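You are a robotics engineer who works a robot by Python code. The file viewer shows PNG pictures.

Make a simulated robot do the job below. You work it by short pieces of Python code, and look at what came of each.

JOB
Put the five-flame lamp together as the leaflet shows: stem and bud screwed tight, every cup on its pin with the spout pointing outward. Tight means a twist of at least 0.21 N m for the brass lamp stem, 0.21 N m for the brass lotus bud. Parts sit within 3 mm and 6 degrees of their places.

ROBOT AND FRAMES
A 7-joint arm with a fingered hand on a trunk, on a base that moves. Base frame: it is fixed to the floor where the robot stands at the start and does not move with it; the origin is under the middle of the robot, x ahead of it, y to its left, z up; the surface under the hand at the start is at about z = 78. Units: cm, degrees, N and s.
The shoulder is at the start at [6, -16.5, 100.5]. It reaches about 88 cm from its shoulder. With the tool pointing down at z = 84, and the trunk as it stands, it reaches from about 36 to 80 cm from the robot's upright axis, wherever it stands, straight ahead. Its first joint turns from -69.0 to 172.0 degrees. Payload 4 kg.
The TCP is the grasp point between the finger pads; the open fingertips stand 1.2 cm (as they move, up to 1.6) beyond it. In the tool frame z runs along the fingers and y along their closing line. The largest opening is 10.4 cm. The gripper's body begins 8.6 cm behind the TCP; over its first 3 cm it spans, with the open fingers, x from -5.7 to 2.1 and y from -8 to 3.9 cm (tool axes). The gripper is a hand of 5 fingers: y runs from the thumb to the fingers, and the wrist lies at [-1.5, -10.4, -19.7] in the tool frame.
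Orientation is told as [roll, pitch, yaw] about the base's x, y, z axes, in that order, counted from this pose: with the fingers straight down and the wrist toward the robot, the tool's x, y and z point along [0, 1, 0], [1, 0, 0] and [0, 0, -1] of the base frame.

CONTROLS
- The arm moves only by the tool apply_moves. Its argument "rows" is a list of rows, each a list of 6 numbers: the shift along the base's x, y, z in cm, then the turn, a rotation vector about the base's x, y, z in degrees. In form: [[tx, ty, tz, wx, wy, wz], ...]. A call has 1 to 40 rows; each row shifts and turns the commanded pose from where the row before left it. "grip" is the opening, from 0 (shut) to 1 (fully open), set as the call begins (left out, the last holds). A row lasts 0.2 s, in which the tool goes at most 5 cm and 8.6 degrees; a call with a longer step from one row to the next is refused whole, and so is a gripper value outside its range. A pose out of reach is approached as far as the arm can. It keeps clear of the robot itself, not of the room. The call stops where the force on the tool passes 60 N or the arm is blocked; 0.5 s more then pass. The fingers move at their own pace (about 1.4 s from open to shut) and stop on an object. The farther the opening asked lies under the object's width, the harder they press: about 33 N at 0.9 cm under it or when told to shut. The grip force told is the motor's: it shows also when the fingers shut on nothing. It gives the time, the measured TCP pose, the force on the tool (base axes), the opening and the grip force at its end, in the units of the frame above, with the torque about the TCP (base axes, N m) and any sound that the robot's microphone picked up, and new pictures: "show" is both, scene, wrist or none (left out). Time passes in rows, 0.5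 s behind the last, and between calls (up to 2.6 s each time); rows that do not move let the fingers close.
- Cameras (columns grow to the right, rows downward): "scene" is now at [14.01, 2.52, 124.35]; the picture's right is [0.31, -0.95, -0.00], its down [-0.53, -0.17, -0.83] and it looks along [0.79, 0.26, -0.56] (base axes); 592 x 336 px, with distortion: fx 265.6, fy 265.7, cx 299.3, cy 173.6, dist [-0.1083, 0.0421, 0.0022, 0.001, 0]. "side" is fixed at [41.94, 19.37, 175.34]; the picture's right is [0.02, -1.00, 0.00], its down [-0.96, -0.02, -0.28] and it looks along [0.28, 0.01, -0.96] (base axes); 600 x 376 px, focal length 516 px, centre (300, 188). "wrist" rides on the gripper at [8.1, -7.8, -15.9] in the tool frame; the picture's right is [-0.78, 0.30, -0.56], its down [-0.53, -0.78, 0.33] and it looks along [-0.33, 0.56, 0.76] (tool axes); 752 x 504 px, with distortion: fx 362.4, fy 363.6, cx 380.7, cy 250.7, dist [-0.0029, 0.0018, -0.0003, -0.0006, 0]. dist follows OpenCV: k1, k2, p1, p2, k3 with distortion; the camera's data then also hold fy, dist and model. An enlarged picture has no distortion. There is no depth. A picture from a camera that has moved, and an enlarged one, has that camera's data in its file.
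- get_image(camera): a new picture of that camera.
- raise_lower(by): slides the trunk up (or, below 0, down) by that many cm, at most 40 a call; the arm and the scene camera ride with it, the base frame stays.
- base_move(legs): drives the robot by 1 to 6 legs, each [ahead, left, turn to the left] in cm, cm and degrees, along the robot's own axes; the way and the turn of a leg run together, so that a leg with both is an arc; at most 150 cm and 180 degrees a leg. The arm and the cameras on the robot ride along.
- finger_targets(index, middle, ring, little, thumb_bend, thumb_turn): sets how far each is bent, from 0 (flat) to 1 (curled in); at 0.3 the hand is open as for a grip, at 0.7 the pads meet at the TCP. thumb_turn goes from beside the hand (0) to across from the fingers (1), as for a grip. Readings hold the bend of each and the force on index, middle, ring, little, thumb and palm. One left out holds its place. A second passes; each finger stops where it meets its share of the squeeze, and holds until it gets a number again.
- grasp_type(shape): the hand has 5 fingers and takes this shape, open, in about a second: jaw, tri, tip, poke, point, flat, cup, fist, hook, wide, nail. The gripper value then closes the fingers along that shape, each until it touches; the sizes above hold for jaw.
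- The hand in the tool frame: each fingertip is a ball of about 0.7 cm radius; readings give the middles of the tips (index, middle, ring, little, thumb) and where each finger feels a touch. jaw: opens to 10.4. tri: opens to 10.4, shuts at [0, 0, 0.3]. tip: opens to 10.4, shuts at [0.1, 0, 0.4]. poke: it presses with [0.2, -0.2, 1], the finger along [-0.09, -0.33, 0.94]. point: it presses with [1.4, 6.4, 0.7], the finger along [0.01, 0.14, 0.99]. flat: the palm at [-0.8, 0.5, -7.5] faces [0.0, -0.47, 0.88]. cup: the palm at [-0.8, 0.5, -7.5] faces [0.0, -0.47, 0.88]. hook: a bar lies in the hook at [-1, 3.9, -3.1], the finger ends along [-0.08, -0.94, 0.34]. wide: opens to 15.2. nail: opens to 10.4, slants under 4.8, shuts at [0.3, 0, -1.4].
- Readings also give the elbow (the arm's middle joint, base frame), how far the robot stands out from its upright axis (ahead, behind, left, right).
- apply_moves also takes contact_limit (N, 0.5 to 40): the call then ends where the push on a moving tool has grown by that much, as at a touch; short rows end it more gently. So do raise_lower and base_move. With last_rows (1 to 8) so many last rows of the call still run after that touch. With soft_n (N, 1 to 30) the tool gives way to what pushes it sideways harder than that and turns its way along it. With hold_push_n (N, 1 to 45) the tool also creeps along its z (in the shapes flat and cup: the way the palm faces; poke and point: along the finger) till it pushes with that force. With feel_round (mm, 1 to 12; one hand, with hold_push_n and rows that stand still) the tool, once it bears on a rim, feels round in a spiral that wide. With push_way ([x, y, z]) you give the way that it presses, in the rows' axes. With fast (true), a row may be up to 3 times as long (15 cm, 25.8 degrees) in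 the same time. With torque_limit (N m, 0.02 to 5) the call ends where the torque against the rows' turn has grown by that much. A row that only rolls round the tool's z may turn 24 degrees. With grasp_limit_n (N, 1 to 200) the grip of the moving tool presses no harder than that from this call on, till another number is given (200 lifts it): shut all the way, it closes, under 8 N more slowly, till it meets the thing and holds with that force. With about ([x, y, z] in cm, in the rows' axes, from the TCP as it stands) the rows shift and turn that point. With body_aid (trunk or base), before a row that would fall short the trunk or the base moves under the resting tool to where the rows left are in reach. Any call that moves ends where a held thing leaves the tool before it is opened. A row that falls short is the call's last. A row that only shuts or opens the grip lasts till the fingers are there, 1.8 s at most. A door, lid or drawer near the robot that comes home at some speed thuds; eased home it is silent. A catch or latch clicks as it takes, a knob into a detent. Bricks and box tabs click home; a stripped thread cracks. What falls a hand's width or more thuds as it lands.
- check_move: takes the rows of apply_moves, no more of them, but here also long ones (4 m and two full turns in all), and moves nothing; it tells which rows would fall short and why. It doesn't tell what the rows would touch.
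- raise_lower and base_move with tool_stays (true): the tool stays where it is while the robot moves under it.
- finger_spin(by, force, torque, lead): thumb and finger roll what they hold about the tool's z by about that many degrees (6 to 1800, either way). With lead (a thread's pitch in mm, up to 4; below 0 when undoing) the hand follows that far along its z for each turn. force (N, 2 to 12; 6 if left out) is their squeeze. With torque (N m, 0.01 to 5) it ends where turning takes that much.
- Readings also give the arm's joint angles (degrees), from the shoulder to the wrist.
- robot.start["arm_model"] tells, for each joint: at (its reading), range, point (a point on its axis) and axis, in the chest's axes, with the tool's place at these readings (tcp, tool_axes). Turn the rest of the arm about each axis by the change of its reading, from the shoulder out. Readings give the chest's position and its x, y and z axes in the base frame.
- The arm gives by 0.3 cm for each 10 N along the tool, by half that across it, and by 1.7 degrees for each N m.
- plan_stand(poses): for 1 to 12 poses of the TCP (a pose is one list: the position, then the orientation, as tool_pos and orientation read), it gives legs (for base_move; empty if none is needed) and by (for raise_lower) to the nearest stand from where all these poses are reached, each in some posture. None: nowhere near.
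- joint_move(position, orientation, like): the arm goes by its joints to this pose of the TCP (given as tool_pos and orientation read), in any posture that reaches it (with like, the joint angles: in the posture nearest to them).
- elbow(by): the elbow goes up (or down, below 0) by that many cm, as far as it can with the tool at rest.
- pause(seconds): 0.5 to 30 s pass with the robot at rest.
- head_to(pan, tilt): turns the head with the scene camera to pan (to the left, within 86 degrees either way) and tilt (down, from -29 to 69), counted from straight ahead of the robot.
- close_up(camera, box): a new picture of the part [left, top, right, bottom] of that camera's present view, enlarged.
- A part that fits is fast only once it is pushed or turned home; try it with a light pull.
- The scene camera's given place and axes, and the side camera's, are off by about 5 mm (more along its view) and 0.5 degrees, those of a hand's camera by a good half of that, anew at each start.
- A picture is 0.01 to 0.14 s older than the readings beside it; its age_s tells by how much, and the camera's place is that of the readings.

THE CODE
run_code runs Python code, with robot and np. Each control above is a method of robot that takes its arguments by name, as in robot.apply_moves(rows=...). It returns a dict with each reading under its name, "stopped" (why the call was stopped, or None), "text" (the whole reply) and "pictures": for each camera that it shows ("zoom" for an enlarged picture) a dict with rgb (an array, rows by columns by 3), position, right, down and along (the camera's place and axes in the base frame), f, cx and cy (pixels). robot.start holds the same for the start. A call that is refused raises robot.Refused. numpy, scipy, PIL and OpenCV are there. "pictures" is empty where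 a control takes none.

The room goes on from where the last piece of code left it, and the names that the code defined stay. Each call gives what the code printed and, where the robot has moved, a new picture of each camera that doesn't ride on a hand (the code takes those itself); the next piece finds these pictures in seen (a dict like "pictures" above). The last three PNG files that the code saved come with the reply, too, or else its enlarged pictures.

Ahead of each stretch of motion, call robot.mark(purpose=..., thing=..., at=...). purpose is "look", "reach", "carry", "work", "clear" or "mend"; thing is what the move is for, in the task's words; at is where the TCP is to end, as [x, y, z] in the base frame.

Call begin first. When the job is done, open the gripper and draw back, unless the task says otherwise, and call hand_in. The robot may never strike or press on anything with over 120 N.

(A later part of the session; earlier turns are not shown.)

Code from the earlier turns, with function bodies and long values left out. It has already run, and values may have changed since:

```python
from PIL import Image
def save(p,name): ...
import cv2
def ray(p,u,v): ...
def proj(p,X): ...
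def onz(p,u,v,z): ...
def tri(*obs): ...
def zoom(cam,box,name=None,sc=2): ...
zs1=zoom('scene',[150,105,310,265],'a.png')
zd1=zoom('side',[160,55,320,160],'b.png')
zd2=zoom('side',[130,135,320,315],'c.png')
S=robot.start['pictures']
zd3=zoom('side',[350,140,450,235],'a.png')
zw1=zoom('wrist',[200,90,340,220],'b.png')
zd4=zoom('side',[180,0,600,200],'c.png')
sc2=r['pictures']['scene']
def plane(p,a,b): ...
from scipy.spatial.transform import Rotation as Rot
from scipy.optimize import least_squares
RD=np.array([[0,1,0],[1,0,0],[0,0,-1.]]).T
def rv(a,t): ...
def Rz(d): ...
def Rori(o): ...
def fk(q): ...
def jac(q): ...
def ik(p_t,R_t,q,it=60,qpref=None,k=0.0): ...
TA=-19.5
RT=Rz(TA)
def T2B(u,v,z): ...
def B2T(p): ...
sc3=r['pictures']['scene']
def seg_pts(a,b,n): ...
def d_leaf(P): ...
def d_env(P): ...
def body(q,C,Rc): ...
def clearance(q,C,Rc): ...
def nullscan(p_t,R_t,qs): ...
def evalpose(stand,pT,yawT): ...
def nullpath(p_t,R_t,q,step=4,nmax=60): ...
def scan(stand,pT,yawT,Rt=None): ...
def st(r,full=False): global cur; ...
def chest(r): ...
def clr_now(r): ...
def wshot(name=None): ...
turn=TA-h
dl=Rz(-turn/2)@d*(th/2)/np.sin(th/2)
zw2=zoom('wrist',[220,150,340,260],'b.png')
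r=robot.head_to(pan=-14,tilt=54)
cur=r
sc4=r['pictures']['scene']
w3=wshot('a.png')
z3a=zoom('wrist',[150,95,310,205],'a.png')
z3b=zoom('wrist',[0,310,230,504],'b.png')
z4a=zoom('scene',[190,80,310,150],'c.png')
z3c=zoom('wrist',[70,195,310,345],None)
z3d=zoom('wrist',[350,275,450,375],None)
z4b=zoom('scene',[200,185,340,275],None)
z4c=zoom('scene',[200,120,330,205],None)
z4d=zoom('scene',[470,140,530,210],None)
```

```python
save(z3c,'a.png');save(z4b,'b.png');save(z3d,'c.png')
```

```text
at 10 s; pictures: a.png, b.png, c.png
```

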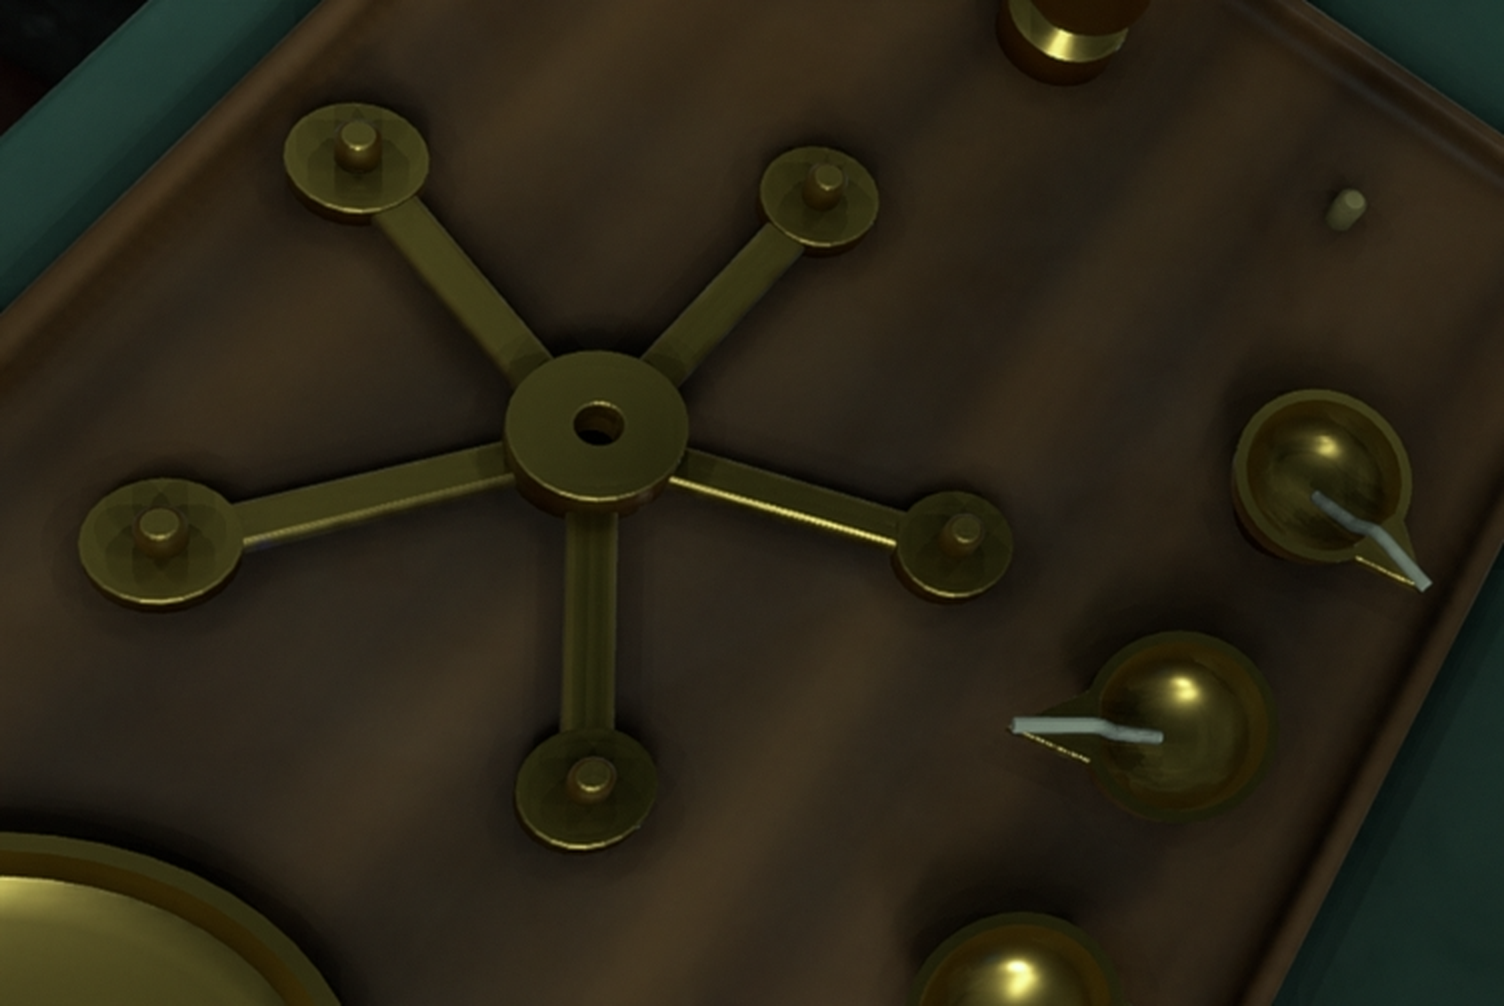

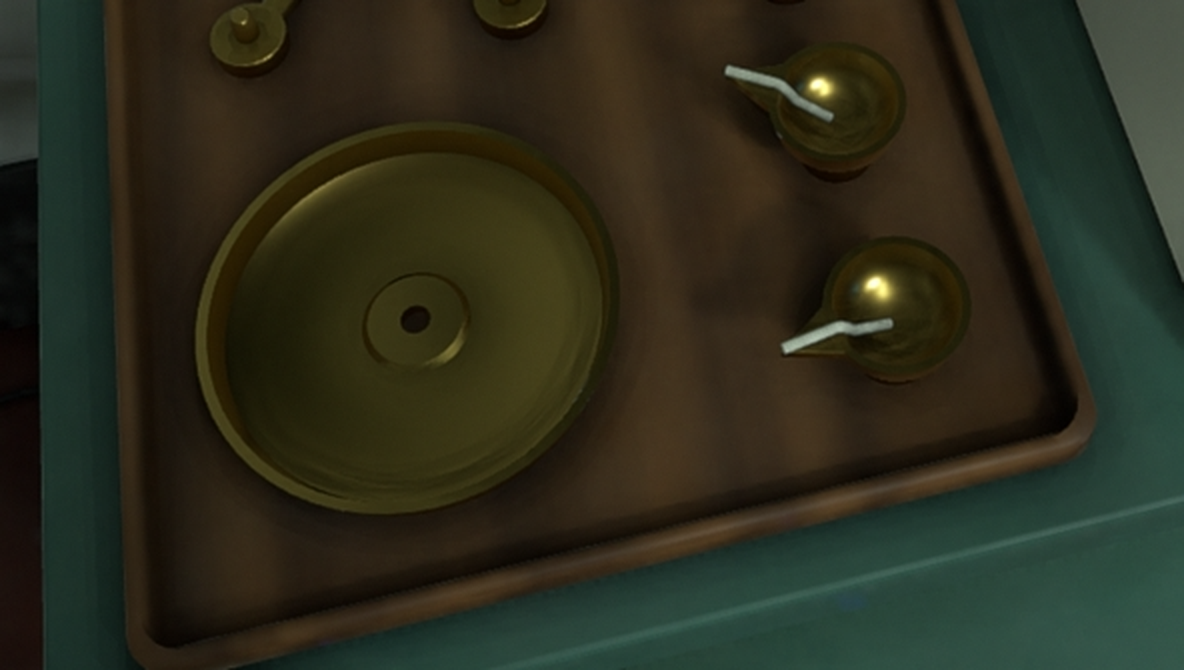

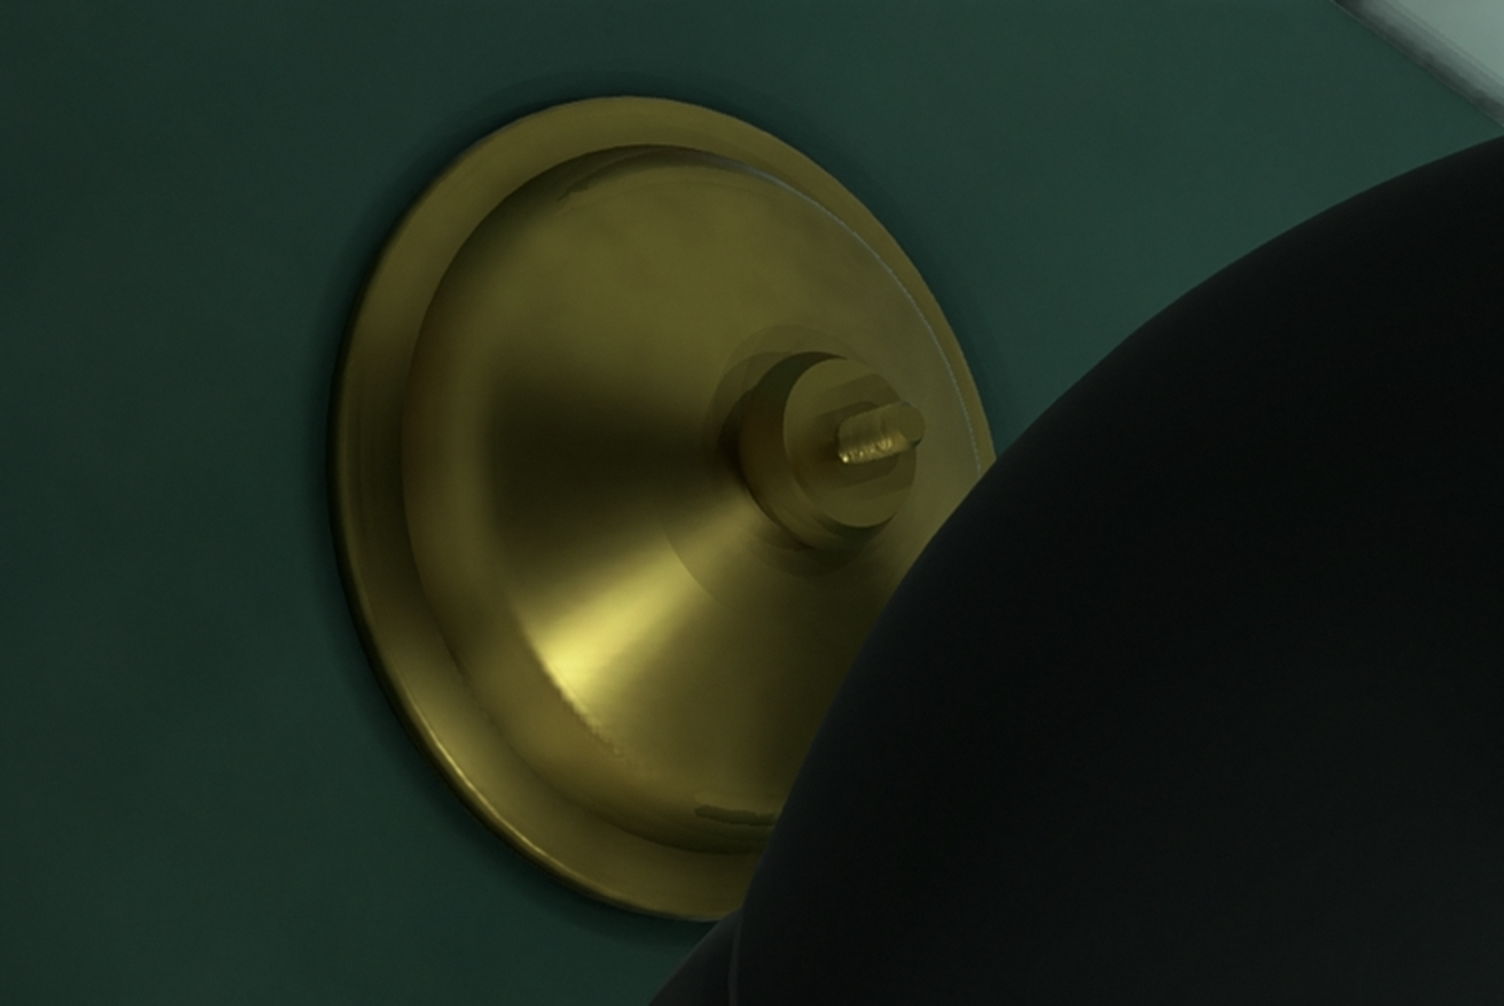

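```python
def camname(p):
    if '_cam' in p: return p['_cam']
    raise KeyError
for p in (zs1,z4a,z4b,z4c,z4d,sc2,sc3,sc4,S['scene']): p['_cam']='scene'
for p in (zd1,zd2,zd3,zd4,S['side']): p['_cam']='side'
for p in (zw1,zw2,z3a,z3b,z3c,z3d,w3,S['wrist']): p['_cam']='wrist'
_zoom0=zoom
def zoom(cam,box,name=None,sc=2):
    p=_zoom0(cam,[float(b) for b in box],name,sc); p['_cam']=cam; p['_tp']=np.array(cur['tool_pos']); p['_to']=np.array(cur['orientation']); return p
def wshot(name=None,cam='wrist'):
    p=dict(robot.get_image(camera=cam)['pictures'][cam]); p['_cam']=cam; p['_tp']=np.array(cur['tool_pos']); p['_to']=np.array(cur['orientation'])
    if name: save(p,name)
    return p
CAL={c:np.zeros(6) for c in ('wrist','scene','side')}
def corr(p,c=None,j=None):
    c=CAL[p['_cam']] if c is None else c
    if j is not None: c=c+j
    M=np.array([p['right'],p['down'],p['along']],float).T
    U_,_,V_=np.linalg.svd(M); M=U_@V_
    M2=M@Rot.from_rotvec(np.radians(c[3:])).as_matrix()
    q={k:v for k,v in p.items()}; q['position']=np.array(p['position'])+M@c[:3]; q['right'],q['down'],q['along']=M2.T
    return q
def vid(p): return (p['_cam'],)+tuple(np.round(p['position'],1))
OBS=[]
def add(name,*obs):
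    for p,u,v in obs: OBS.append((name,p,u,v))
add('dish',(zs1,502,410),(zd2,389,477),(z3b,298,383),(z4b,415,319))
add('hub',(zs1,688,289),(zd2,542,145),(z3c,599,423))
add('pa',(zs1,590,299),(zd2,401,217),(z3c,157,524),(z4b,242,13))
add('pb',(zs1,664,347),(zd2,567,292),(z3c,592,774),(z3b,853,17))
add('pc',(zs1,654,245),(zd2,434,46),(z3c,358,137),(zd1,205,650))
add('pd',(zd1,512,591),(z3c,827,178),(z4a,487,609))
add('pe',(zd2,697,158),(z3c,964,530))
add('stemtip',(zs1,776,52),(zd1,420,85),(z3a,741,133),(z4a,216,75))
add('stemcol',(zd1,436,137),(z3a,696,258),(z4a,244,160))
add('budtip',(zd1,658,313),(z3a,934,727),(z4a,493,307))
add('stud',(zw1,814,331),(zd3,651,313),(zw2,521,210),(z3d,904,422))
add('footcol',(zw1,783,385),(zd3,640,333),(zw2,493,259),(z3d,850,442))
add('peg',(zd1,945,490),(z3c,1352,202),(z4a,787,397))
add('w1',(zs1,532,487),(zd2,545,651),(z3b,650,831),(z4b,784,349))
add('w2',(zs1,657,406),(zd2,637,454),(z3b,961,373),(z4b,727,71))
add('w3',(zd2,822,380),(z3b,1352,247))
add('w4',(zd2,723,245),(z3c,1014,725))
add('w5',(zd2,911,146),(z3c,1427,586),(z4a,1036,524))
PTS={}
def BA(verbose=True):
    names=sorted({o[0] for o in OBS}); views=sorted({vid(o[1]) for o in OBS if o[1]['_cam']!='side'})
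    X0=[tri(*[(corr(p),u,v) for n,p,u,v in OBS if n==nm])[0] for nm in names]
    cams=list(CAL)
    x0=np.r_[np.concatenate([CAL[c] for c in cams]),np.zeros(6*len(views)),np.concatenate(X0)]
    sig={'wrist':np.array([.3,.3,.3,.3,.3,.3]),'scene':np.array([.5,.5,.8,.5,.5,.5]),'side':np.array([.5,.5,.8,.5,.5,.5])}
    sj=np.array([.02,.02,.02,.03,.03,.03]); nv=len(views)
    pics={id(o[1]):o[1] for o in OBS}
    def res(x):
        C={c:x[6*i:6*i+6] for i,c in enumerate(cams)}; J=x[18:18+6*nv].reshape(-1,6); X=x[18+6*nv:].reshape(-1,3)
        cp={i:corr(p,C[p['_cam']],J[views.index(vid(p))] if p['_cam']!='side' else None) for i,p in pics.items()}
        r=[]
        for n,p,u,v in OBS:
            r.append((proj(cp[id(p)],X[names.index(n)])-[u,v])/2.0)
        return np.r_[np.concatenate(r),np.concatenate([C[c]/sig[c] for c in cams]),(J/sj).ravel()]
    s=least_squares(res,x0,loss='soft_l1',f_scale=2,x_scale=0.1)
    x=s.x; cov=np.linalg.inv(s.jac.T@s.jac); sd=np.sqrt(np.diag(cov))
    for i,c in enumerate(cams): CAL[c]=x[6*i:6*i+6]; print(c,CAL[c],'+-',sd[6*i:6*i+6])
    X=x[18+6*nv:].reshape(-1,3); SD=sd[18+6*nv:].reshape(-1,3); r=res(x)[:2*len(OBS)].reshape(-1,2)*2
    for i,n in enumerate(names):
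        PTS[n]=X[i]
        if verbose: print('%8s'%n,X[i],'T',B2T(X[i]),'+-',SD[i],'res',[round(float(np.linalg.norm(r[k])),1) for k,o in enumerate(OBS) if o[0]==n])
    print('jit',np.abs(x[18:18+6*nv].reshape(-1,6)).max(0))
BA()
```

```text
wrist [-0.08 -0.19  0.2   0.19  0.14  0.02] +- [0.23 0.2  0.23 0.2  0.17 0.11]
scene [ 0.05 -0.17 -0.96  0.32  0.25 -0.03] +- [0.27 0.35 0.27 0.26 0.21 0.14]
side [-0.05 -0.02 -0.24 -0.17  0.25  0.  ] +- [0.36 0.37 0.29 0.22 0.22 0.11]
  budtip [85.46 29.7  85.34] T [70.64 56.52 85.34] +- [0.14 0.16 0.34] res [0.6, 0.7, 1.1]
    dish [57.27 42.85 79.23] T [39.68 59.51 79.23] +- [0.11 0.19 0.33] res [1.3, 0.6, 0.2, 0.8]
 footcol [69.92 -0.09 83.36] T [65.94 23.25 83.36] +- [0.1  0.15 0.32] res [0.6, 0.4, 0.9, 0.1]
     hub [72.66 36.73 80.45] T [56.24 58.88 80.45] +- [0.13 0.17 0.38] res [0.5, 0.7, 0.4]
      pa [68.95 42.94 80.76] T [50.66 63.49 80.76] +- [0.12 0.18 0.34] res [1.7, 0.8, 1.4, 2.2]
      pb [65.73 35.18 80.25] T [50.21 55.1  80.25] +- [0.1  0.17 0.36] res [0.1, 0.6, 0.6, 0.6]
      pc [77.4  42.12 80.62] T [58.9  65.54 80.62] +- [0.14 0.18 0.4 ] res [0.7, 1.0, 0.6, 1.5]
      pd [79.22 33.85 80.71] T [63.38 58.36 80.71] +- [0.13 0.16 0.35] res [1.1, 1.0, 0.2]
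      pe [72.04 29.54 80.42] T [58.05 51.89 80.42] +- [0.17 0.17 0.5 ] res [2.3, 1.0]
     peg [82.73 22.09 80.1 ] T [70.61 48.44 80.1 ] +- [0.13 0.16 0.36] res [0.9, 0.9, 0.9]
 stemcol [87.28 34.84 91.39] T [70.64 61.97 91.39] +- [0.16 0.15 0.33] res [0.2, 0.2, 0.3]
 stemtip [87.3  34.85 94.  ] T [70.66 62.   94.  ] +- [0.15 0.15 0.32] res [0.2, 0.9, 0.5, 0.4]
    stud [69.97 -0.07 84.82] T [65.98 23.29 84.82] +- [0.1  0.14 0.31] res [0.9, 0.4, 0.9, 0.3]
      w1 [49.51 34.91 81.87] T [35.02 49.44 81.87] +- [0.12 0.18 0.31] res [0.3, 0.6, 0.6, 0.6]
      w2 [58.03 31.42 81.91] T [44.22 48.99 81.91] +- [0.1  0.16 0.32] res [1.0, 0.2, 0.7, 1.1]
      w3 [61.47 23.39 82.1 ] T [50.14 42.57 82.1 ] +- [0.12 0.17 0.43] res [0.7, 0.4]
      w4 [67.58 28.03 81.98] T [54.34 48.98 81.98] +- [0.14 0.17 0.46] res [0.1, 0.0]
      w5 [72.41 19.61 81.99] T [61.71 42.66 81.99] +- [0.12 0.17 0.35] res [1.0, 1.0, 0.7]
jit [0.01 0.   0.   0.01 0.02 0.  ]
at 10 s; pictures: none, as the robot has not moved
```

```python
from scipy.ndimage import gaussian_filter, map_coordinates
def circ(c,r,n=90,a0=0,a1=360,R=None):
    a=np.radians(np.linspace(a0,a1,n,endpoint=(a1-a0)<360)); P=np.stack([r*np.cos(a),r*np.sin(a),0*a],1)
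    return np.array(c)+(P if R is None else P@R.T)
def overlay(p,items,name,crop=None,sc=1,gamma=0.7):
    im=(255*(p['rgb']/255.)**gamma).astype(np.uint8).copy(); q=corr(p)
    cols=[(255,0,0),(0,255,255),(255,0,255),(0,255,0),(255,255,255),(80,80,255)]
    for i,P in enumerate(items):
        for u,v in np.atleast_2d(proj(q,P)):
            if np.isfinite(u) and abs(u)<1e4 and abs(v)<1e4: cv2.circle(im,(int(round(u*16)),int(round(v*16))),20,cols[i%6],-1,cv2.LINE_AA,4)
    if crop: im=im[crop[1]:crop[3],crop[0]:crop[2]]
    if name: Image.fromarray(im).save(name)
    return im
def fit_pts_circle(obs,c0,r0,fixz=False,fixr=False):
    # obs: list of (pic,[(u,v),...]) points on one horizontal circle
    def res(x):
        c=np.array([x[0],x[1],c0[2] if fixz else x[2]]); r=r0 if fixr else x[3]; o=[]
        for p,uv in obs:
            q=corr(p)
            for u,v in uv: o.append(np.linalg.norm((onz(q,u,v,c[2])-c)[:2])-r)
        return np.r_[o,1e-3*(x[2]-c0[2]),1e-3*(x[3]-r0)]
    s=least_squares(res,np.r_[c0,r0],loss='soft_l1',f_scale=0.03); return s.x,float(np.std(s.fun))
d=PTS['dish']
x,e=fit_pts_circle([(z3b,[(360,66),(674,320),(160,739),(0,184),(550,566),(560,125),(0,716)]),(z4b,[(196,345),(420,122),(619,275),(380,513),(240,208),(560,160)]),(zs1,[(401,425),(520,344),(595,385),(450,353)]),(zd2,[(249,474),(520,474),(385,339)])],d+[0,0,1],6.1); print('dish rim',x,B2T(x[:3]),e); DISH=x
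x,e=fit_pts_circle([(z3b,[(880,735),(965,815),(810,980),(720,895),(925,915),(790,770)]),(z4b,[(895,236),(970,305),(825,295)]),(zd2,[(674,664),(625,615),(625,714)])],PTS['w1']+[-.4,-3.4,-.4],2.1); print('cup1 rim',x,B2T(x[:3]),e)
x,e=fit_pts_circle([(z3c,[(1315,390),(1411,480),(1234,470),(1315,561),(1258,412)]),(z4a,[(915,467),(842,522),(915,573),(975,492)]),(zd2,[(854,57),(809,101),(898,101)])],np.array([74.6,22.3,81.6]),2.1); print('cup5 rim',x,B2T(x[:3]),e)
print('stem base bottom',fit_pts_circle([(z3a,[(540,795),(433,705),(470,770),(600,772)]),(z4a,[(350,530),(399,492),(315,518)])],np.array([87.28,34.84,79.]),1.4))
print('bud base bottom',fit_pts_circle([(z3a,[(845,990),(744,905),(780,963),(895,966)]),(z4a,[(530,500),(577,463),(495,488)])],np.array([85.46,29.7,79.]),1.4))
print('tray corner',B2T(tri((corr(z4b),1088,430),(corr(zs1),590,620))[0]),B2T(tri((corr(z4b),140,650),(corr(zs1),322,425),(corr(zd2),147,582))[0]))
print('table corner',B2T(tri((corr(z4a),72,277),(corr(w3),203,90))[0]))
overlay(z4b,[circ(DISH[:3],DISH[3]),circ([DISH[0],DISH[1],78.8],DISH[3])],'a.png')
overlay(zs1,[circ(DISH[:3],DISH[3]),circ([DISH[0],DISH[1],78.8],DISH[3])],'b.png');
```

```text
dish rim [57.26 42.86 80.27  6.11] [39.67 59.51 80.27] 0.19291200977408984
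cup1 rim [48.97 31.45 81.8   2.07] [35.66 45.99 81.8 ] 0.029957577381466545
cup5 rim [74.63 22.32 81.79  2.1 ] [62.9  45.95 81.79] 0.03201721164438432
stem base bottom (array([87.26, 34.81, 78.94,  1.35]), 0.012737976138720995)
bud base bottom (array([85.6 , 29.64, 78.77,  1.35]), 0.02358294233640707)
tray corner [31.82 41.34 79.34] [31.78 67.64 79.29]
table corner [84.31 70.46 78.11]
at 10 s; pictures: a.png, b.png
```

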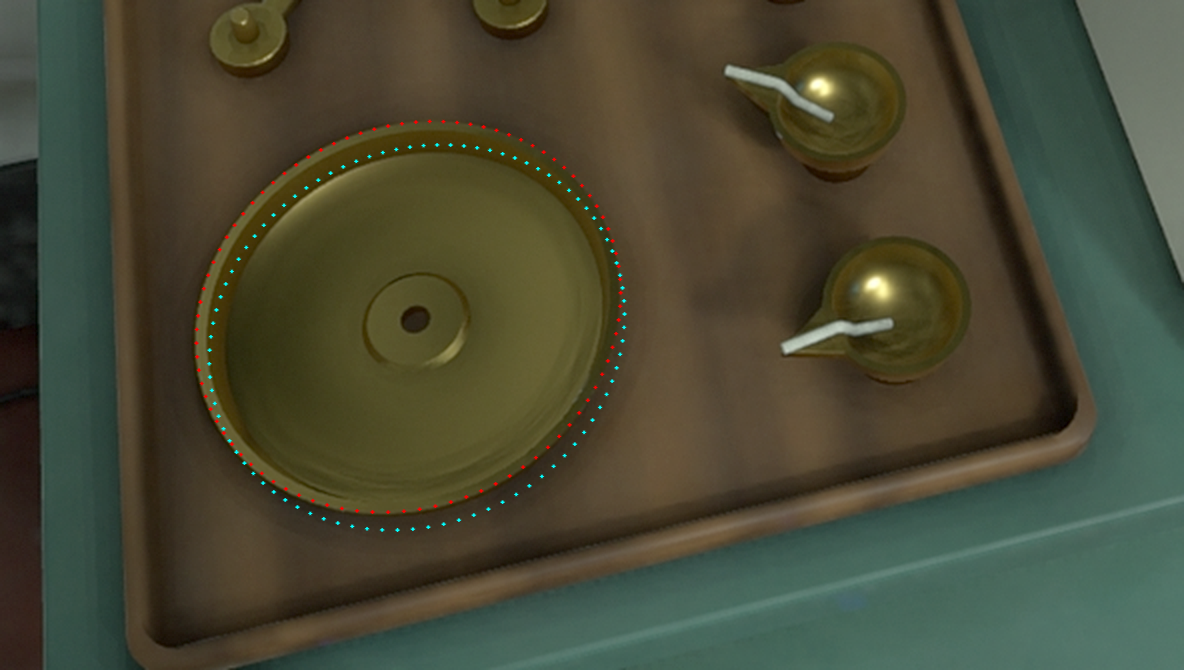

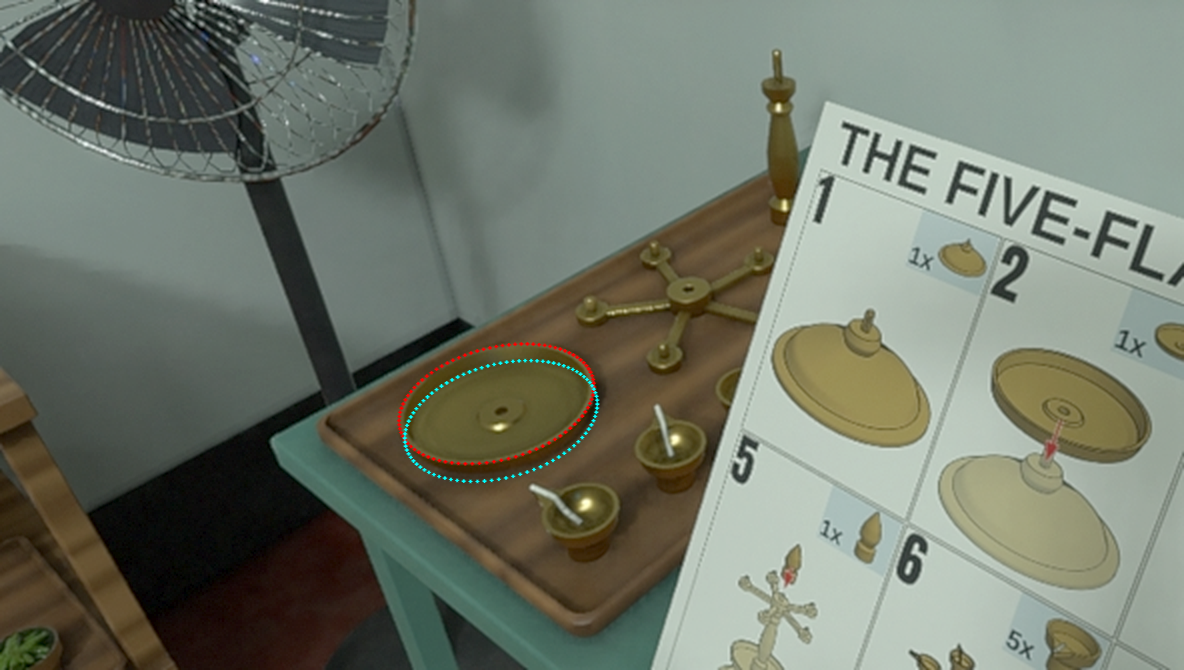

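```python
robot.mark(purpose='reach',thing='drip dish',at=[57.3,42.9,80])
r=st(robot.raise_lower(by=18,tool_stays=True))
r=st(robot.grasp_type(shape='wide')); print(r['fingertips'],r['bend'],r['chest position'])
sc5=wshot('a.png','scene')
```

```text
t 13.6 stop None pos [59.52, 27.07, 114.89] T [ 47.07  45.39 114.89] ori [0.1, 0.1, -19.3] F [-0.4, 0.1, 0.6] M [0.0, -0.01, -0.01] gap 10.37 gf 0.0
   q [77.4, 50.7, -61.9, 133.6, 59.6, -100.2, 72.4] elbowT [ 30.21  14.34 124.54] ff [0.0, 0.0, 0.0, 0.0, 0.0, 0.1] clr 8.1
t 14.5 stop None pos [59.53, 27.04, 114.95] T [ 47.09  45.36 114.95] ori [0.1, 0.1, -19.4] F [0.0, 0.2, -0.9] M [0.0, -0.01, 0.0] gap 14.98 gf 0.0
   q [77.5, 50.7, -61.9, 133.6, 59.7, -100.3, 72.4] elbowT [ 30.21  14.34 124.54] ff [0.1, 0.0, 0.0, 0.0, 0.0, 0.1] clr 8.1
[[0.59, 8.23, -1.4], [-1.11, 8.06, -1.22], [-2.8, 8.02, -1.35], [-4.38, 7.33, -3.31], [-0.02, -8.37, -1.51]] [0.14, 0.17, 0.15, 0.05, 0.0, 1.0] [20.56, 51.86, 128.46]
at 15 s; pictures: scene, side, a.png
```

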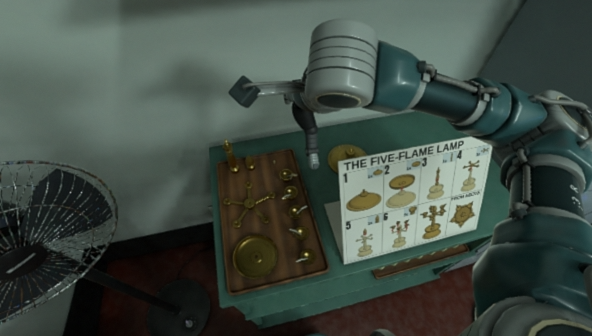

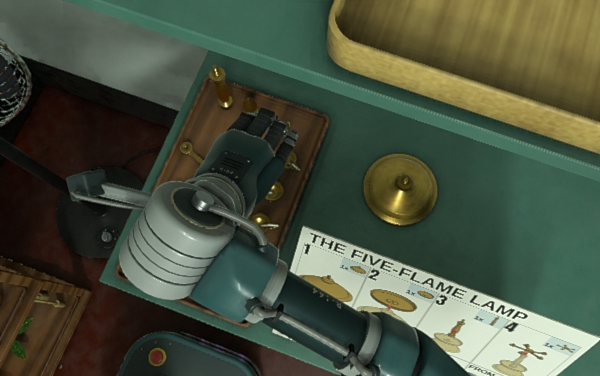

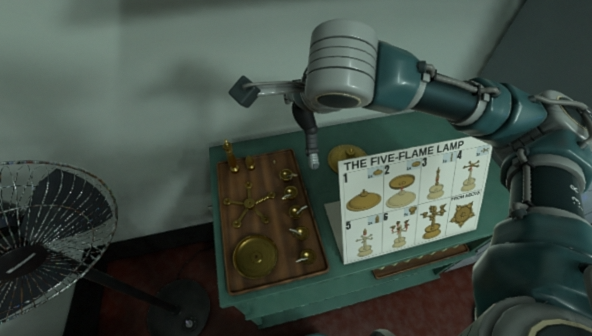

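```python
zoom('scene',[405,190,490,240],'a.png')
z5a=zoom('scene',[310,135,385,177],'b.png')
z5b=zoom('scene',[215,135,315,235],'c.png')
```

```text
at 15 s; pictures: a.png, b.png, c.png
```

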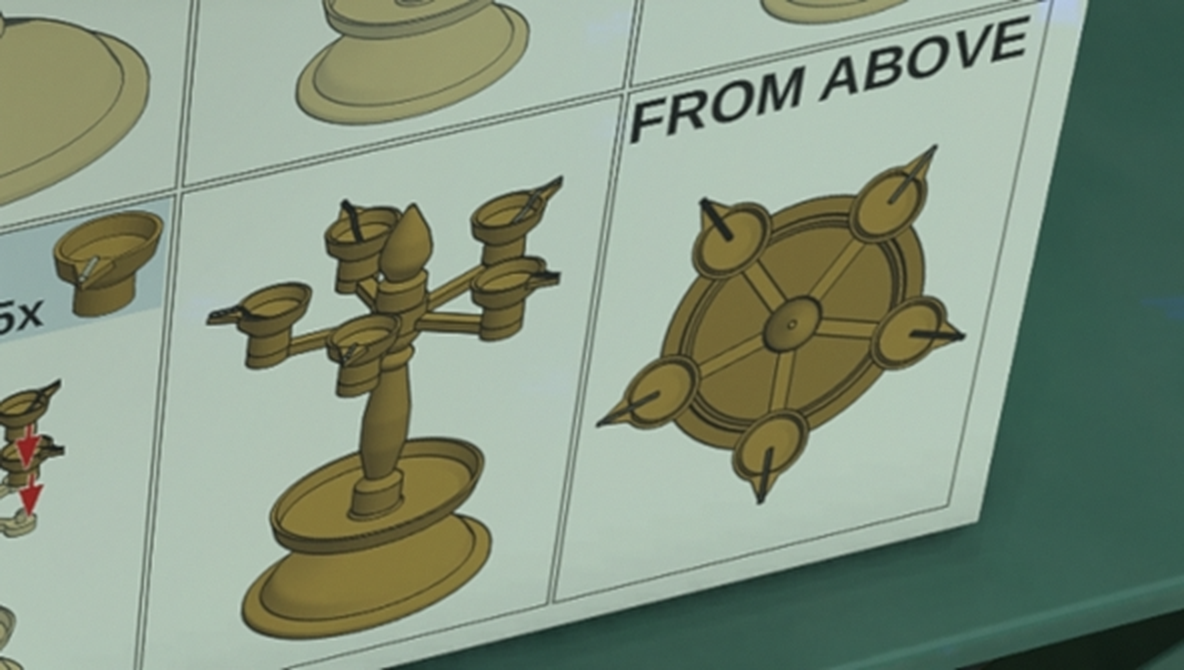

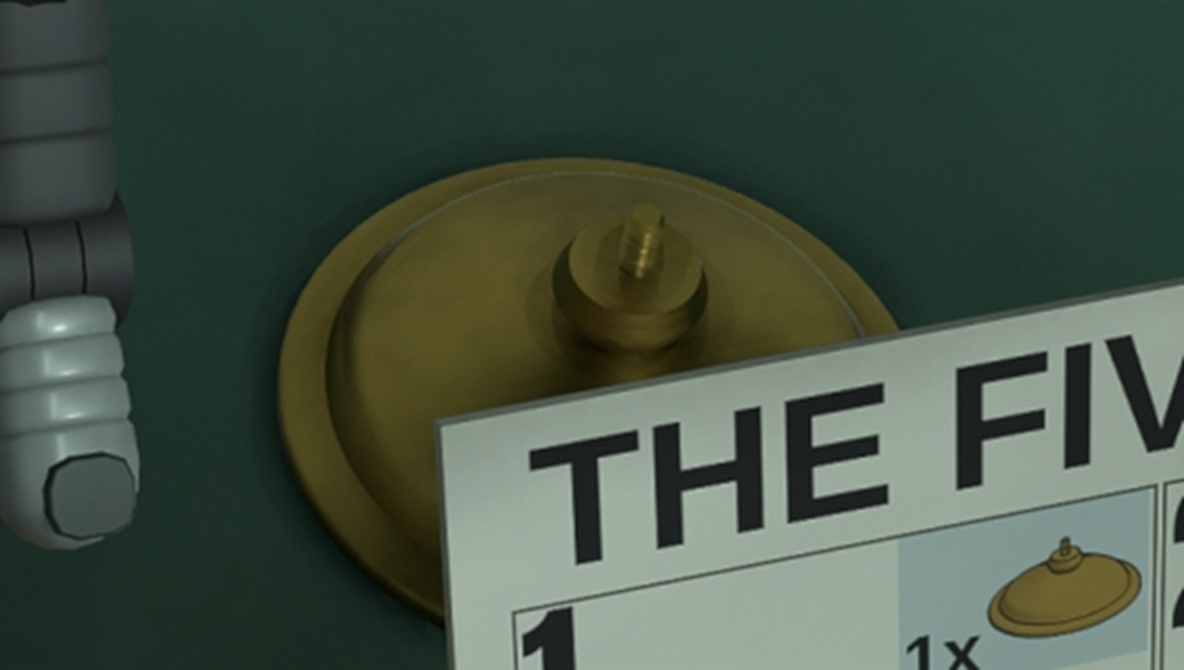

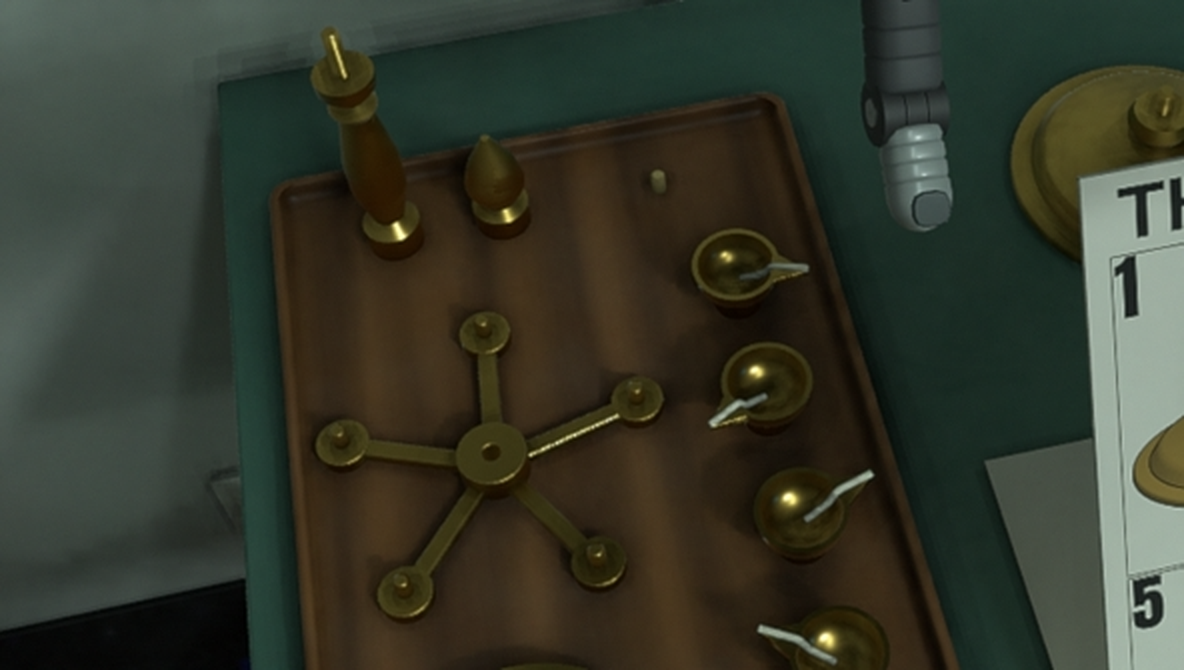

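```python
add('stud',(z5a,647,216)); add('footcol',(z5a,636,265))
add('hub',(z5b,491,452)); add('pa',(z5b,402,579)); add('pb',(z5b,597,550)); add('pc',(z5b,337,431)); add('pd',(z5b,483,319)); add('pe',(z5b,637,386))
add('stemtip',(z5b,329,34)); add('budtip',(z5b,485,138)); add('peg',(z5b,657,175)); add('w5',(z5b,808,268)); add('w4',(z5b,712,424)); add('w3',(z5b,872,475)); add('w2',(z5b,759,629))
add('leafTL',(z5a,440,426),(zs1,826,102),(zd2,926,382))
BA()
from scipy.spatial.transform import Slerp
def Ryaw(yT): return Rz(yT+TA)@RD     # tool down, yaw counted in the table frame
def pose_now(): return np.array(cur['tool_pos'],float),Rori(cur['orientation'])
def path(wps,vmax=3.5,wmax=7.0,rnd=3.0,start=None,ramp=3):
    """wps: list of (pos(base), R or None). returns rows and poses of a flowing path"""
    p0,R0_=start if start else pose_now()
    Ps=[p0];Rs=[R0_]
    for p,R in wps: Ps.append(np.array(p,float)); Rs.append(Rs[-1] if R is None else R)
    T=[0]
    for i in range(1,len(Ps)):
        a=np.degrees(np.linalg.norm(Rot.from_matrix(Rs[i]@Rs[i-1].T).as_rotvec()))
        T.append(T[-1]+max(np.linalg.norm(Ps[i]-Ps[i-1])/vmax,a/wmax,1e-3))
    T=np.array(T); sl=Slerp(T,Rot.from_matrix(np.array(Rs))); Ps=np.array(Ps)
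    n=int(np.ceil(T[-1]))+ramp-1 if T[-1]>1.5 else int(np.ceil(T[-1]))+ (1 if T[-1]>0.5 else 0)
    n=max(n,1)
    w=np.array([min(1,(i+1)/ramp,(n-i)/ramp) for i in range(n)]); s=np.r_[0,np.cumsum(w)]/w.sum()*T[-1]
    h=rnd/vmax; out=[]
    for t in s:
        hh=min(h,t,T[-1]-t); ts=np.clip(t+np.linspace(-hh,hh,9),0,T[-1])
        p=np.array([np.interp(ts,T,Ps[:,k]).mean() for k in range(3)])
        out.append((p,sl(ts).mean().as_matrix()))
    rows=[]
    for (a,Ra),(b,Rb) in zip(out[:-1],out[1:]):
        rows.append([float(x) for x in np.r_[b-a,np.degrees(Rot.from_matrix(Rb@Ra.T).as_rotvec())]])
    return rows,out[1:]
def sim(poses,q=None,verbose=True):
    q=np.array(cur['joint angles'],float) if q is None else q; C,Rc=chest(cur); res=[]
    for p,R in poses:
        q,ok=ik(Rc.T@(B2T(p)-C),Rc.T@RT.T@R,q); res.append((ok,clearance(q,C,Rc)))
    if verbose: print('sim ok',all(a for a,_ in res),'clr',np.round([b for _,b in res],1),'q',np.round(q),'elbow',C+Rc@fk(q)[2][3])
    return q
def go(wps,dry=False,vmax=3.5,wmax=7.0,rnd=3.0,ramp=3,**kw):
    rows,poses=path(wps,vmax,wmax,rnd,ramp=ramp)
    c=robot.check_move(rows=rows)
    if dry: print(len(rows),'rows;',c['text'].split('\n')[0] if 'every row' in c['text'] else c['text']); sim(poses); return
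    if 'every row is in reach' not in c['text']: raise RuntimeError(c['text'])
    return st(robot.apply_moves(rows=rows,**kw))
Rg=Ryaw(-33); dc=PTS['dish'].copy()
tcp_dish=dc-Rg@np.array([-0.5,0,0]); 
pre=tcp_dish.copy(); pre[2]=86
go([(pre+[0,0,8],Ryaw(-28)),(pre,Rg)],dry=True)
```

```text
wrist [-0.09 -0.14  0.21  0.2   0.14  0.02] +- [0.23 0.19 0.21 0.18 0.15 0.1 ]
scene [ 0.13 -0.16 -0.91  0.31  0.17  0.01] +- [0.21 0.29 0.24 0.18 0.14 0.1 ]
side [ 0.03  0.02 -0.23 -0.16  0.21 -0.  ] +- [0.27 0.27 0.28 0.16 0.16 0.11]
  budtip [85.44 29.7  85.31] T [70.62 56.52 85.31] +- [0.12 0.15 0.31] res [0.5, 0.8, 1.1, 0.4]
    dish [57.25 42.85 79.23] T [39.66 59.5  79.23] +- [0.1  0.18 0.3 ] res [1.3, 0.7, 0.2, 0.9]
 footcol [69.91 -0.09 83.32] T [65.93 23.25 83.32] +- [0.09 0.14 0.3 ] res [0.8, 0.4, 0.7, 0.6, 1.2]
     hub [72.64 36.73 80.43] T [56.22 58.87 80.43] +- [0.11 0.16 0.34] res [0.5, 0.7, 0.6, 0.5]
  leafTL [ 56.68  18.93 104.66] T [ 47.11  36.76 104.66] +- [0.09 0.14 0.28] res [0.2, 0.4, 0.2]
      pa [68.91 42.93 80.78] T [50.63 63.47 80.78] +- [0.1  0.17 0.31] res [1.8, 0.7, 1.5, 1.9, 0.8]
      pb [65.69 35.18 80.31] T [50.18 55.09 80.31] +- [0.09 0.16 0.32] res [0.6, 0.6, 0.2, 1.0, 1.7]
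      pc [77.38 42.13 80.6 ] T [58.88 65.54 80.6 ] +- [0.12 0.17 0.34] res [0.6, 1.0, 0.9, 1.5, 1.1]
      pd [79.19 33.85 80.72] T [63.34 58.34 80.72] +- [0.12 0.15 0.31] res [1.2, 1.1, 0.4, 1.6]
      pe [71.97 29.55 80.55] T [57.98 51.87 80.55] +- [0.14 0.16 0.41] res [2.4, 1.2, 1.7]
     peg [82.72 22.1  80.06] T [70.6  48.45 80.06] +- [0.12 0.15 0.32] res [1.0, 0.7, 0.9, 1.0]
 stemcol [87.25 34.84 91.38] T [70.62 61.96 91.38] +- [0.13 0.14 0.3 ] res [0.4, 0.4, 0.4]
 stemtip [87.28 34.85 93.97] T [70.64 61.99 93.97] +- [0.12 0.14 0.29] res [0.2, 0.8, 0.5, 0.9, 1.2]
    stud [69.95 -0.08 84.8 ] T [65.96 23.28 84.8 ] +- [0.09 0.14 0.3 ] res [1.0, 0.6, 0.9, 0.6, 1.3]
      w1 [49.49 34.91 81.86] T [35.   49.43 81.86] +- [0.1  0.17 0.29] res [0.4, 0.9, 0.6, 0.5]
      w2 [58.01 31.43 81.89] T [44.2  48.99 81.89] +- [0.09 0.16 0.29] res [1.2, 0.4, 1.2, 0.9, 1.3]
      w3 [61.47 23.37 81.9 ] T [50.15 42.55 81.9 ] +- [0.1  0.16 0.36] res [1.0, 1.2, 1.3]
      w4 [67.55 28.03 81.95] T [54.32 48.97 81.95] +- [0.11 0.16 0.38] res [0.2, 0.4, 1.1]
      w5 [72.4  19.62 81.95] T [61.7  42.66 81.95] +- [0.11 0.15 0.32] res [0.9, 1.2, 0.8, 0.3]
jit [0.01 0.01 0.   0.01 0.02 0.  ]
12 rows; every row is in reach
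sim ok True clr [ 8.7  9.6  8.9  9.1 10.1 11.  10.3  9.4  8.2  7.7  7.5  7.5] q [  59.   14. -104.  112.   28. -110.  133.] elbow [ 36.2   33.2  110.62]
at 15 s; pictures: scene, side
```

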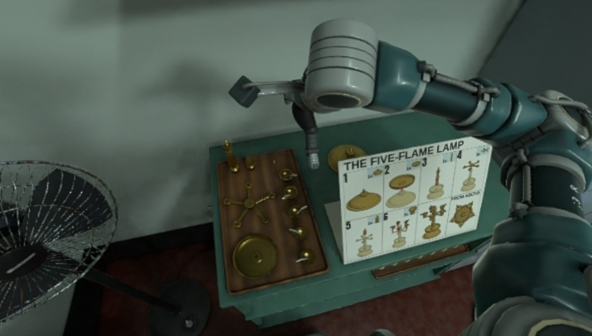

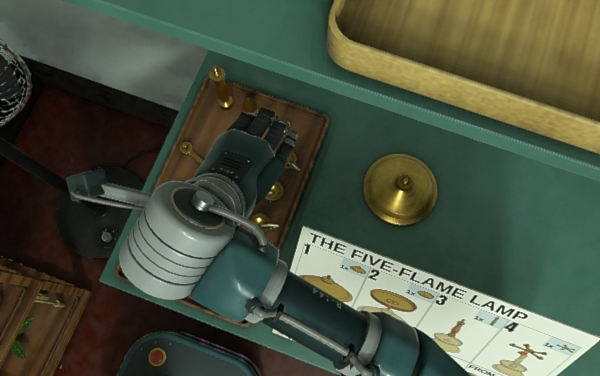

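```python
robot.mark(purpose='reach',thing='drip dish',at=[float(x) for x in tcp_dish])
r=go([(np.r_[tcp_dish[:2],92],Rg)],grip=0.89,contact_limit=None) if False else go([(np.r_[tcp_dish[:2],92],Rg)],grip=0.89)
print(r['fingertips'])
w6=wshot('a.png')
```

```text
t 17.8 stop None pos [57.53, 43.4, 92.12] T [39.74 60.11 92.12] ori [-0.1, 0.0, -52.3] F [-0.3, -0.3, -0.3] M [-0.01, 0.0, 0.04] gap 13.58 gf 0.1
   q [79.1, 9.7, -112.1, 118.8, 48.3, -106.4, 146.7] elbowT [ 40.71  35.78 121.01] ff [0.1, 0.0, 0.0, 0.2, 0.0, 0.0] clr 12.6
   extra {"joints allow a turn about the tool's z of": [30.0, -360.0]}
[[0.63, 7.36, -0.71], [-1.16, 7.49, -0.62], [-2.77, 7.65, -1.04], [-4.28, 6.93, -2.97], [0.01, -7.53, -0.84]]
at 18 s; pictures: scene, side, a.png
```

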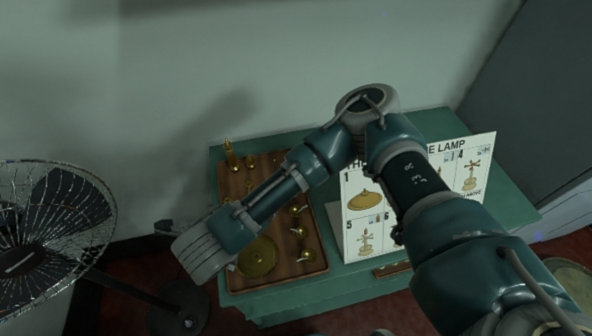

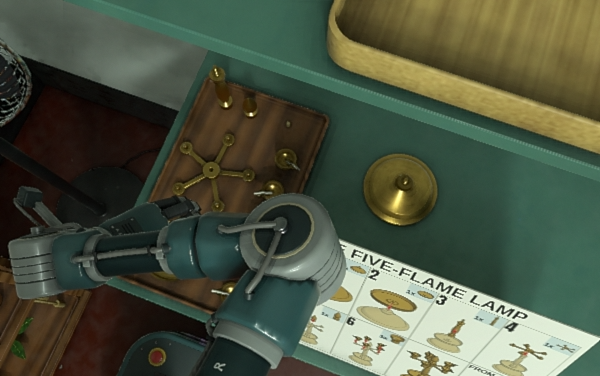

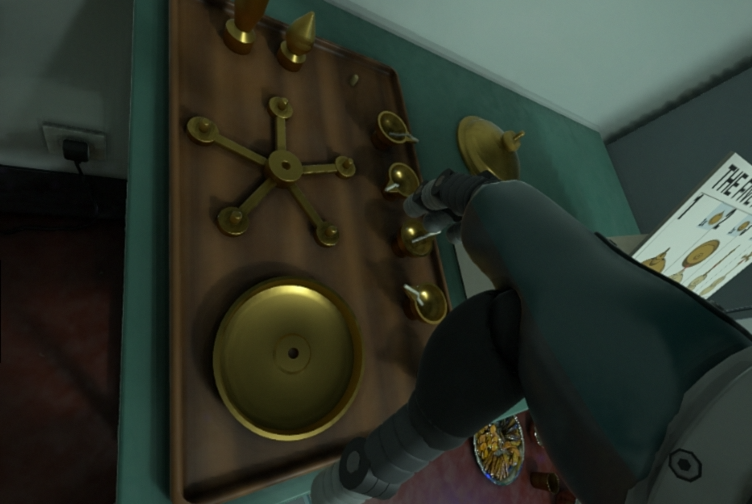

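```python
z6a=zoom('wrist',[175,85,425,255],'a.png')
z6b=zoom('wrist',[200,265,460,445],'b.png')
z6c=zoom('wrist',[450,100,560,175],'c.png')
for n in ('hub','pa','pb','pc','pd','pe','w4','w5'): print(n,proj(corr(z6a),PTS[n]))
for n in ('dish','w2'): print(n,proj(corr(z6b),PTS[n]))
for n in ('stud','footcol'): print(n,proj(corr(z6c),PTS[n]))
```

```text
hub [664.52 474.48]
pa [382.26 767.18]
pb [930.76 853.82]
pc [190.45 220.63]
pd [660.32  93.69]
pe [1041.51  451.06]
w4 [1256.14  620.93]
w5 [1443.94  334.37]
dish [540.47 486.99]
w2 [1161.66  113.4 ]
stud [971.07 446.07]
footcol [860.91 525.66]
at 18 s; pictures: a.png, b.png, c.png
```

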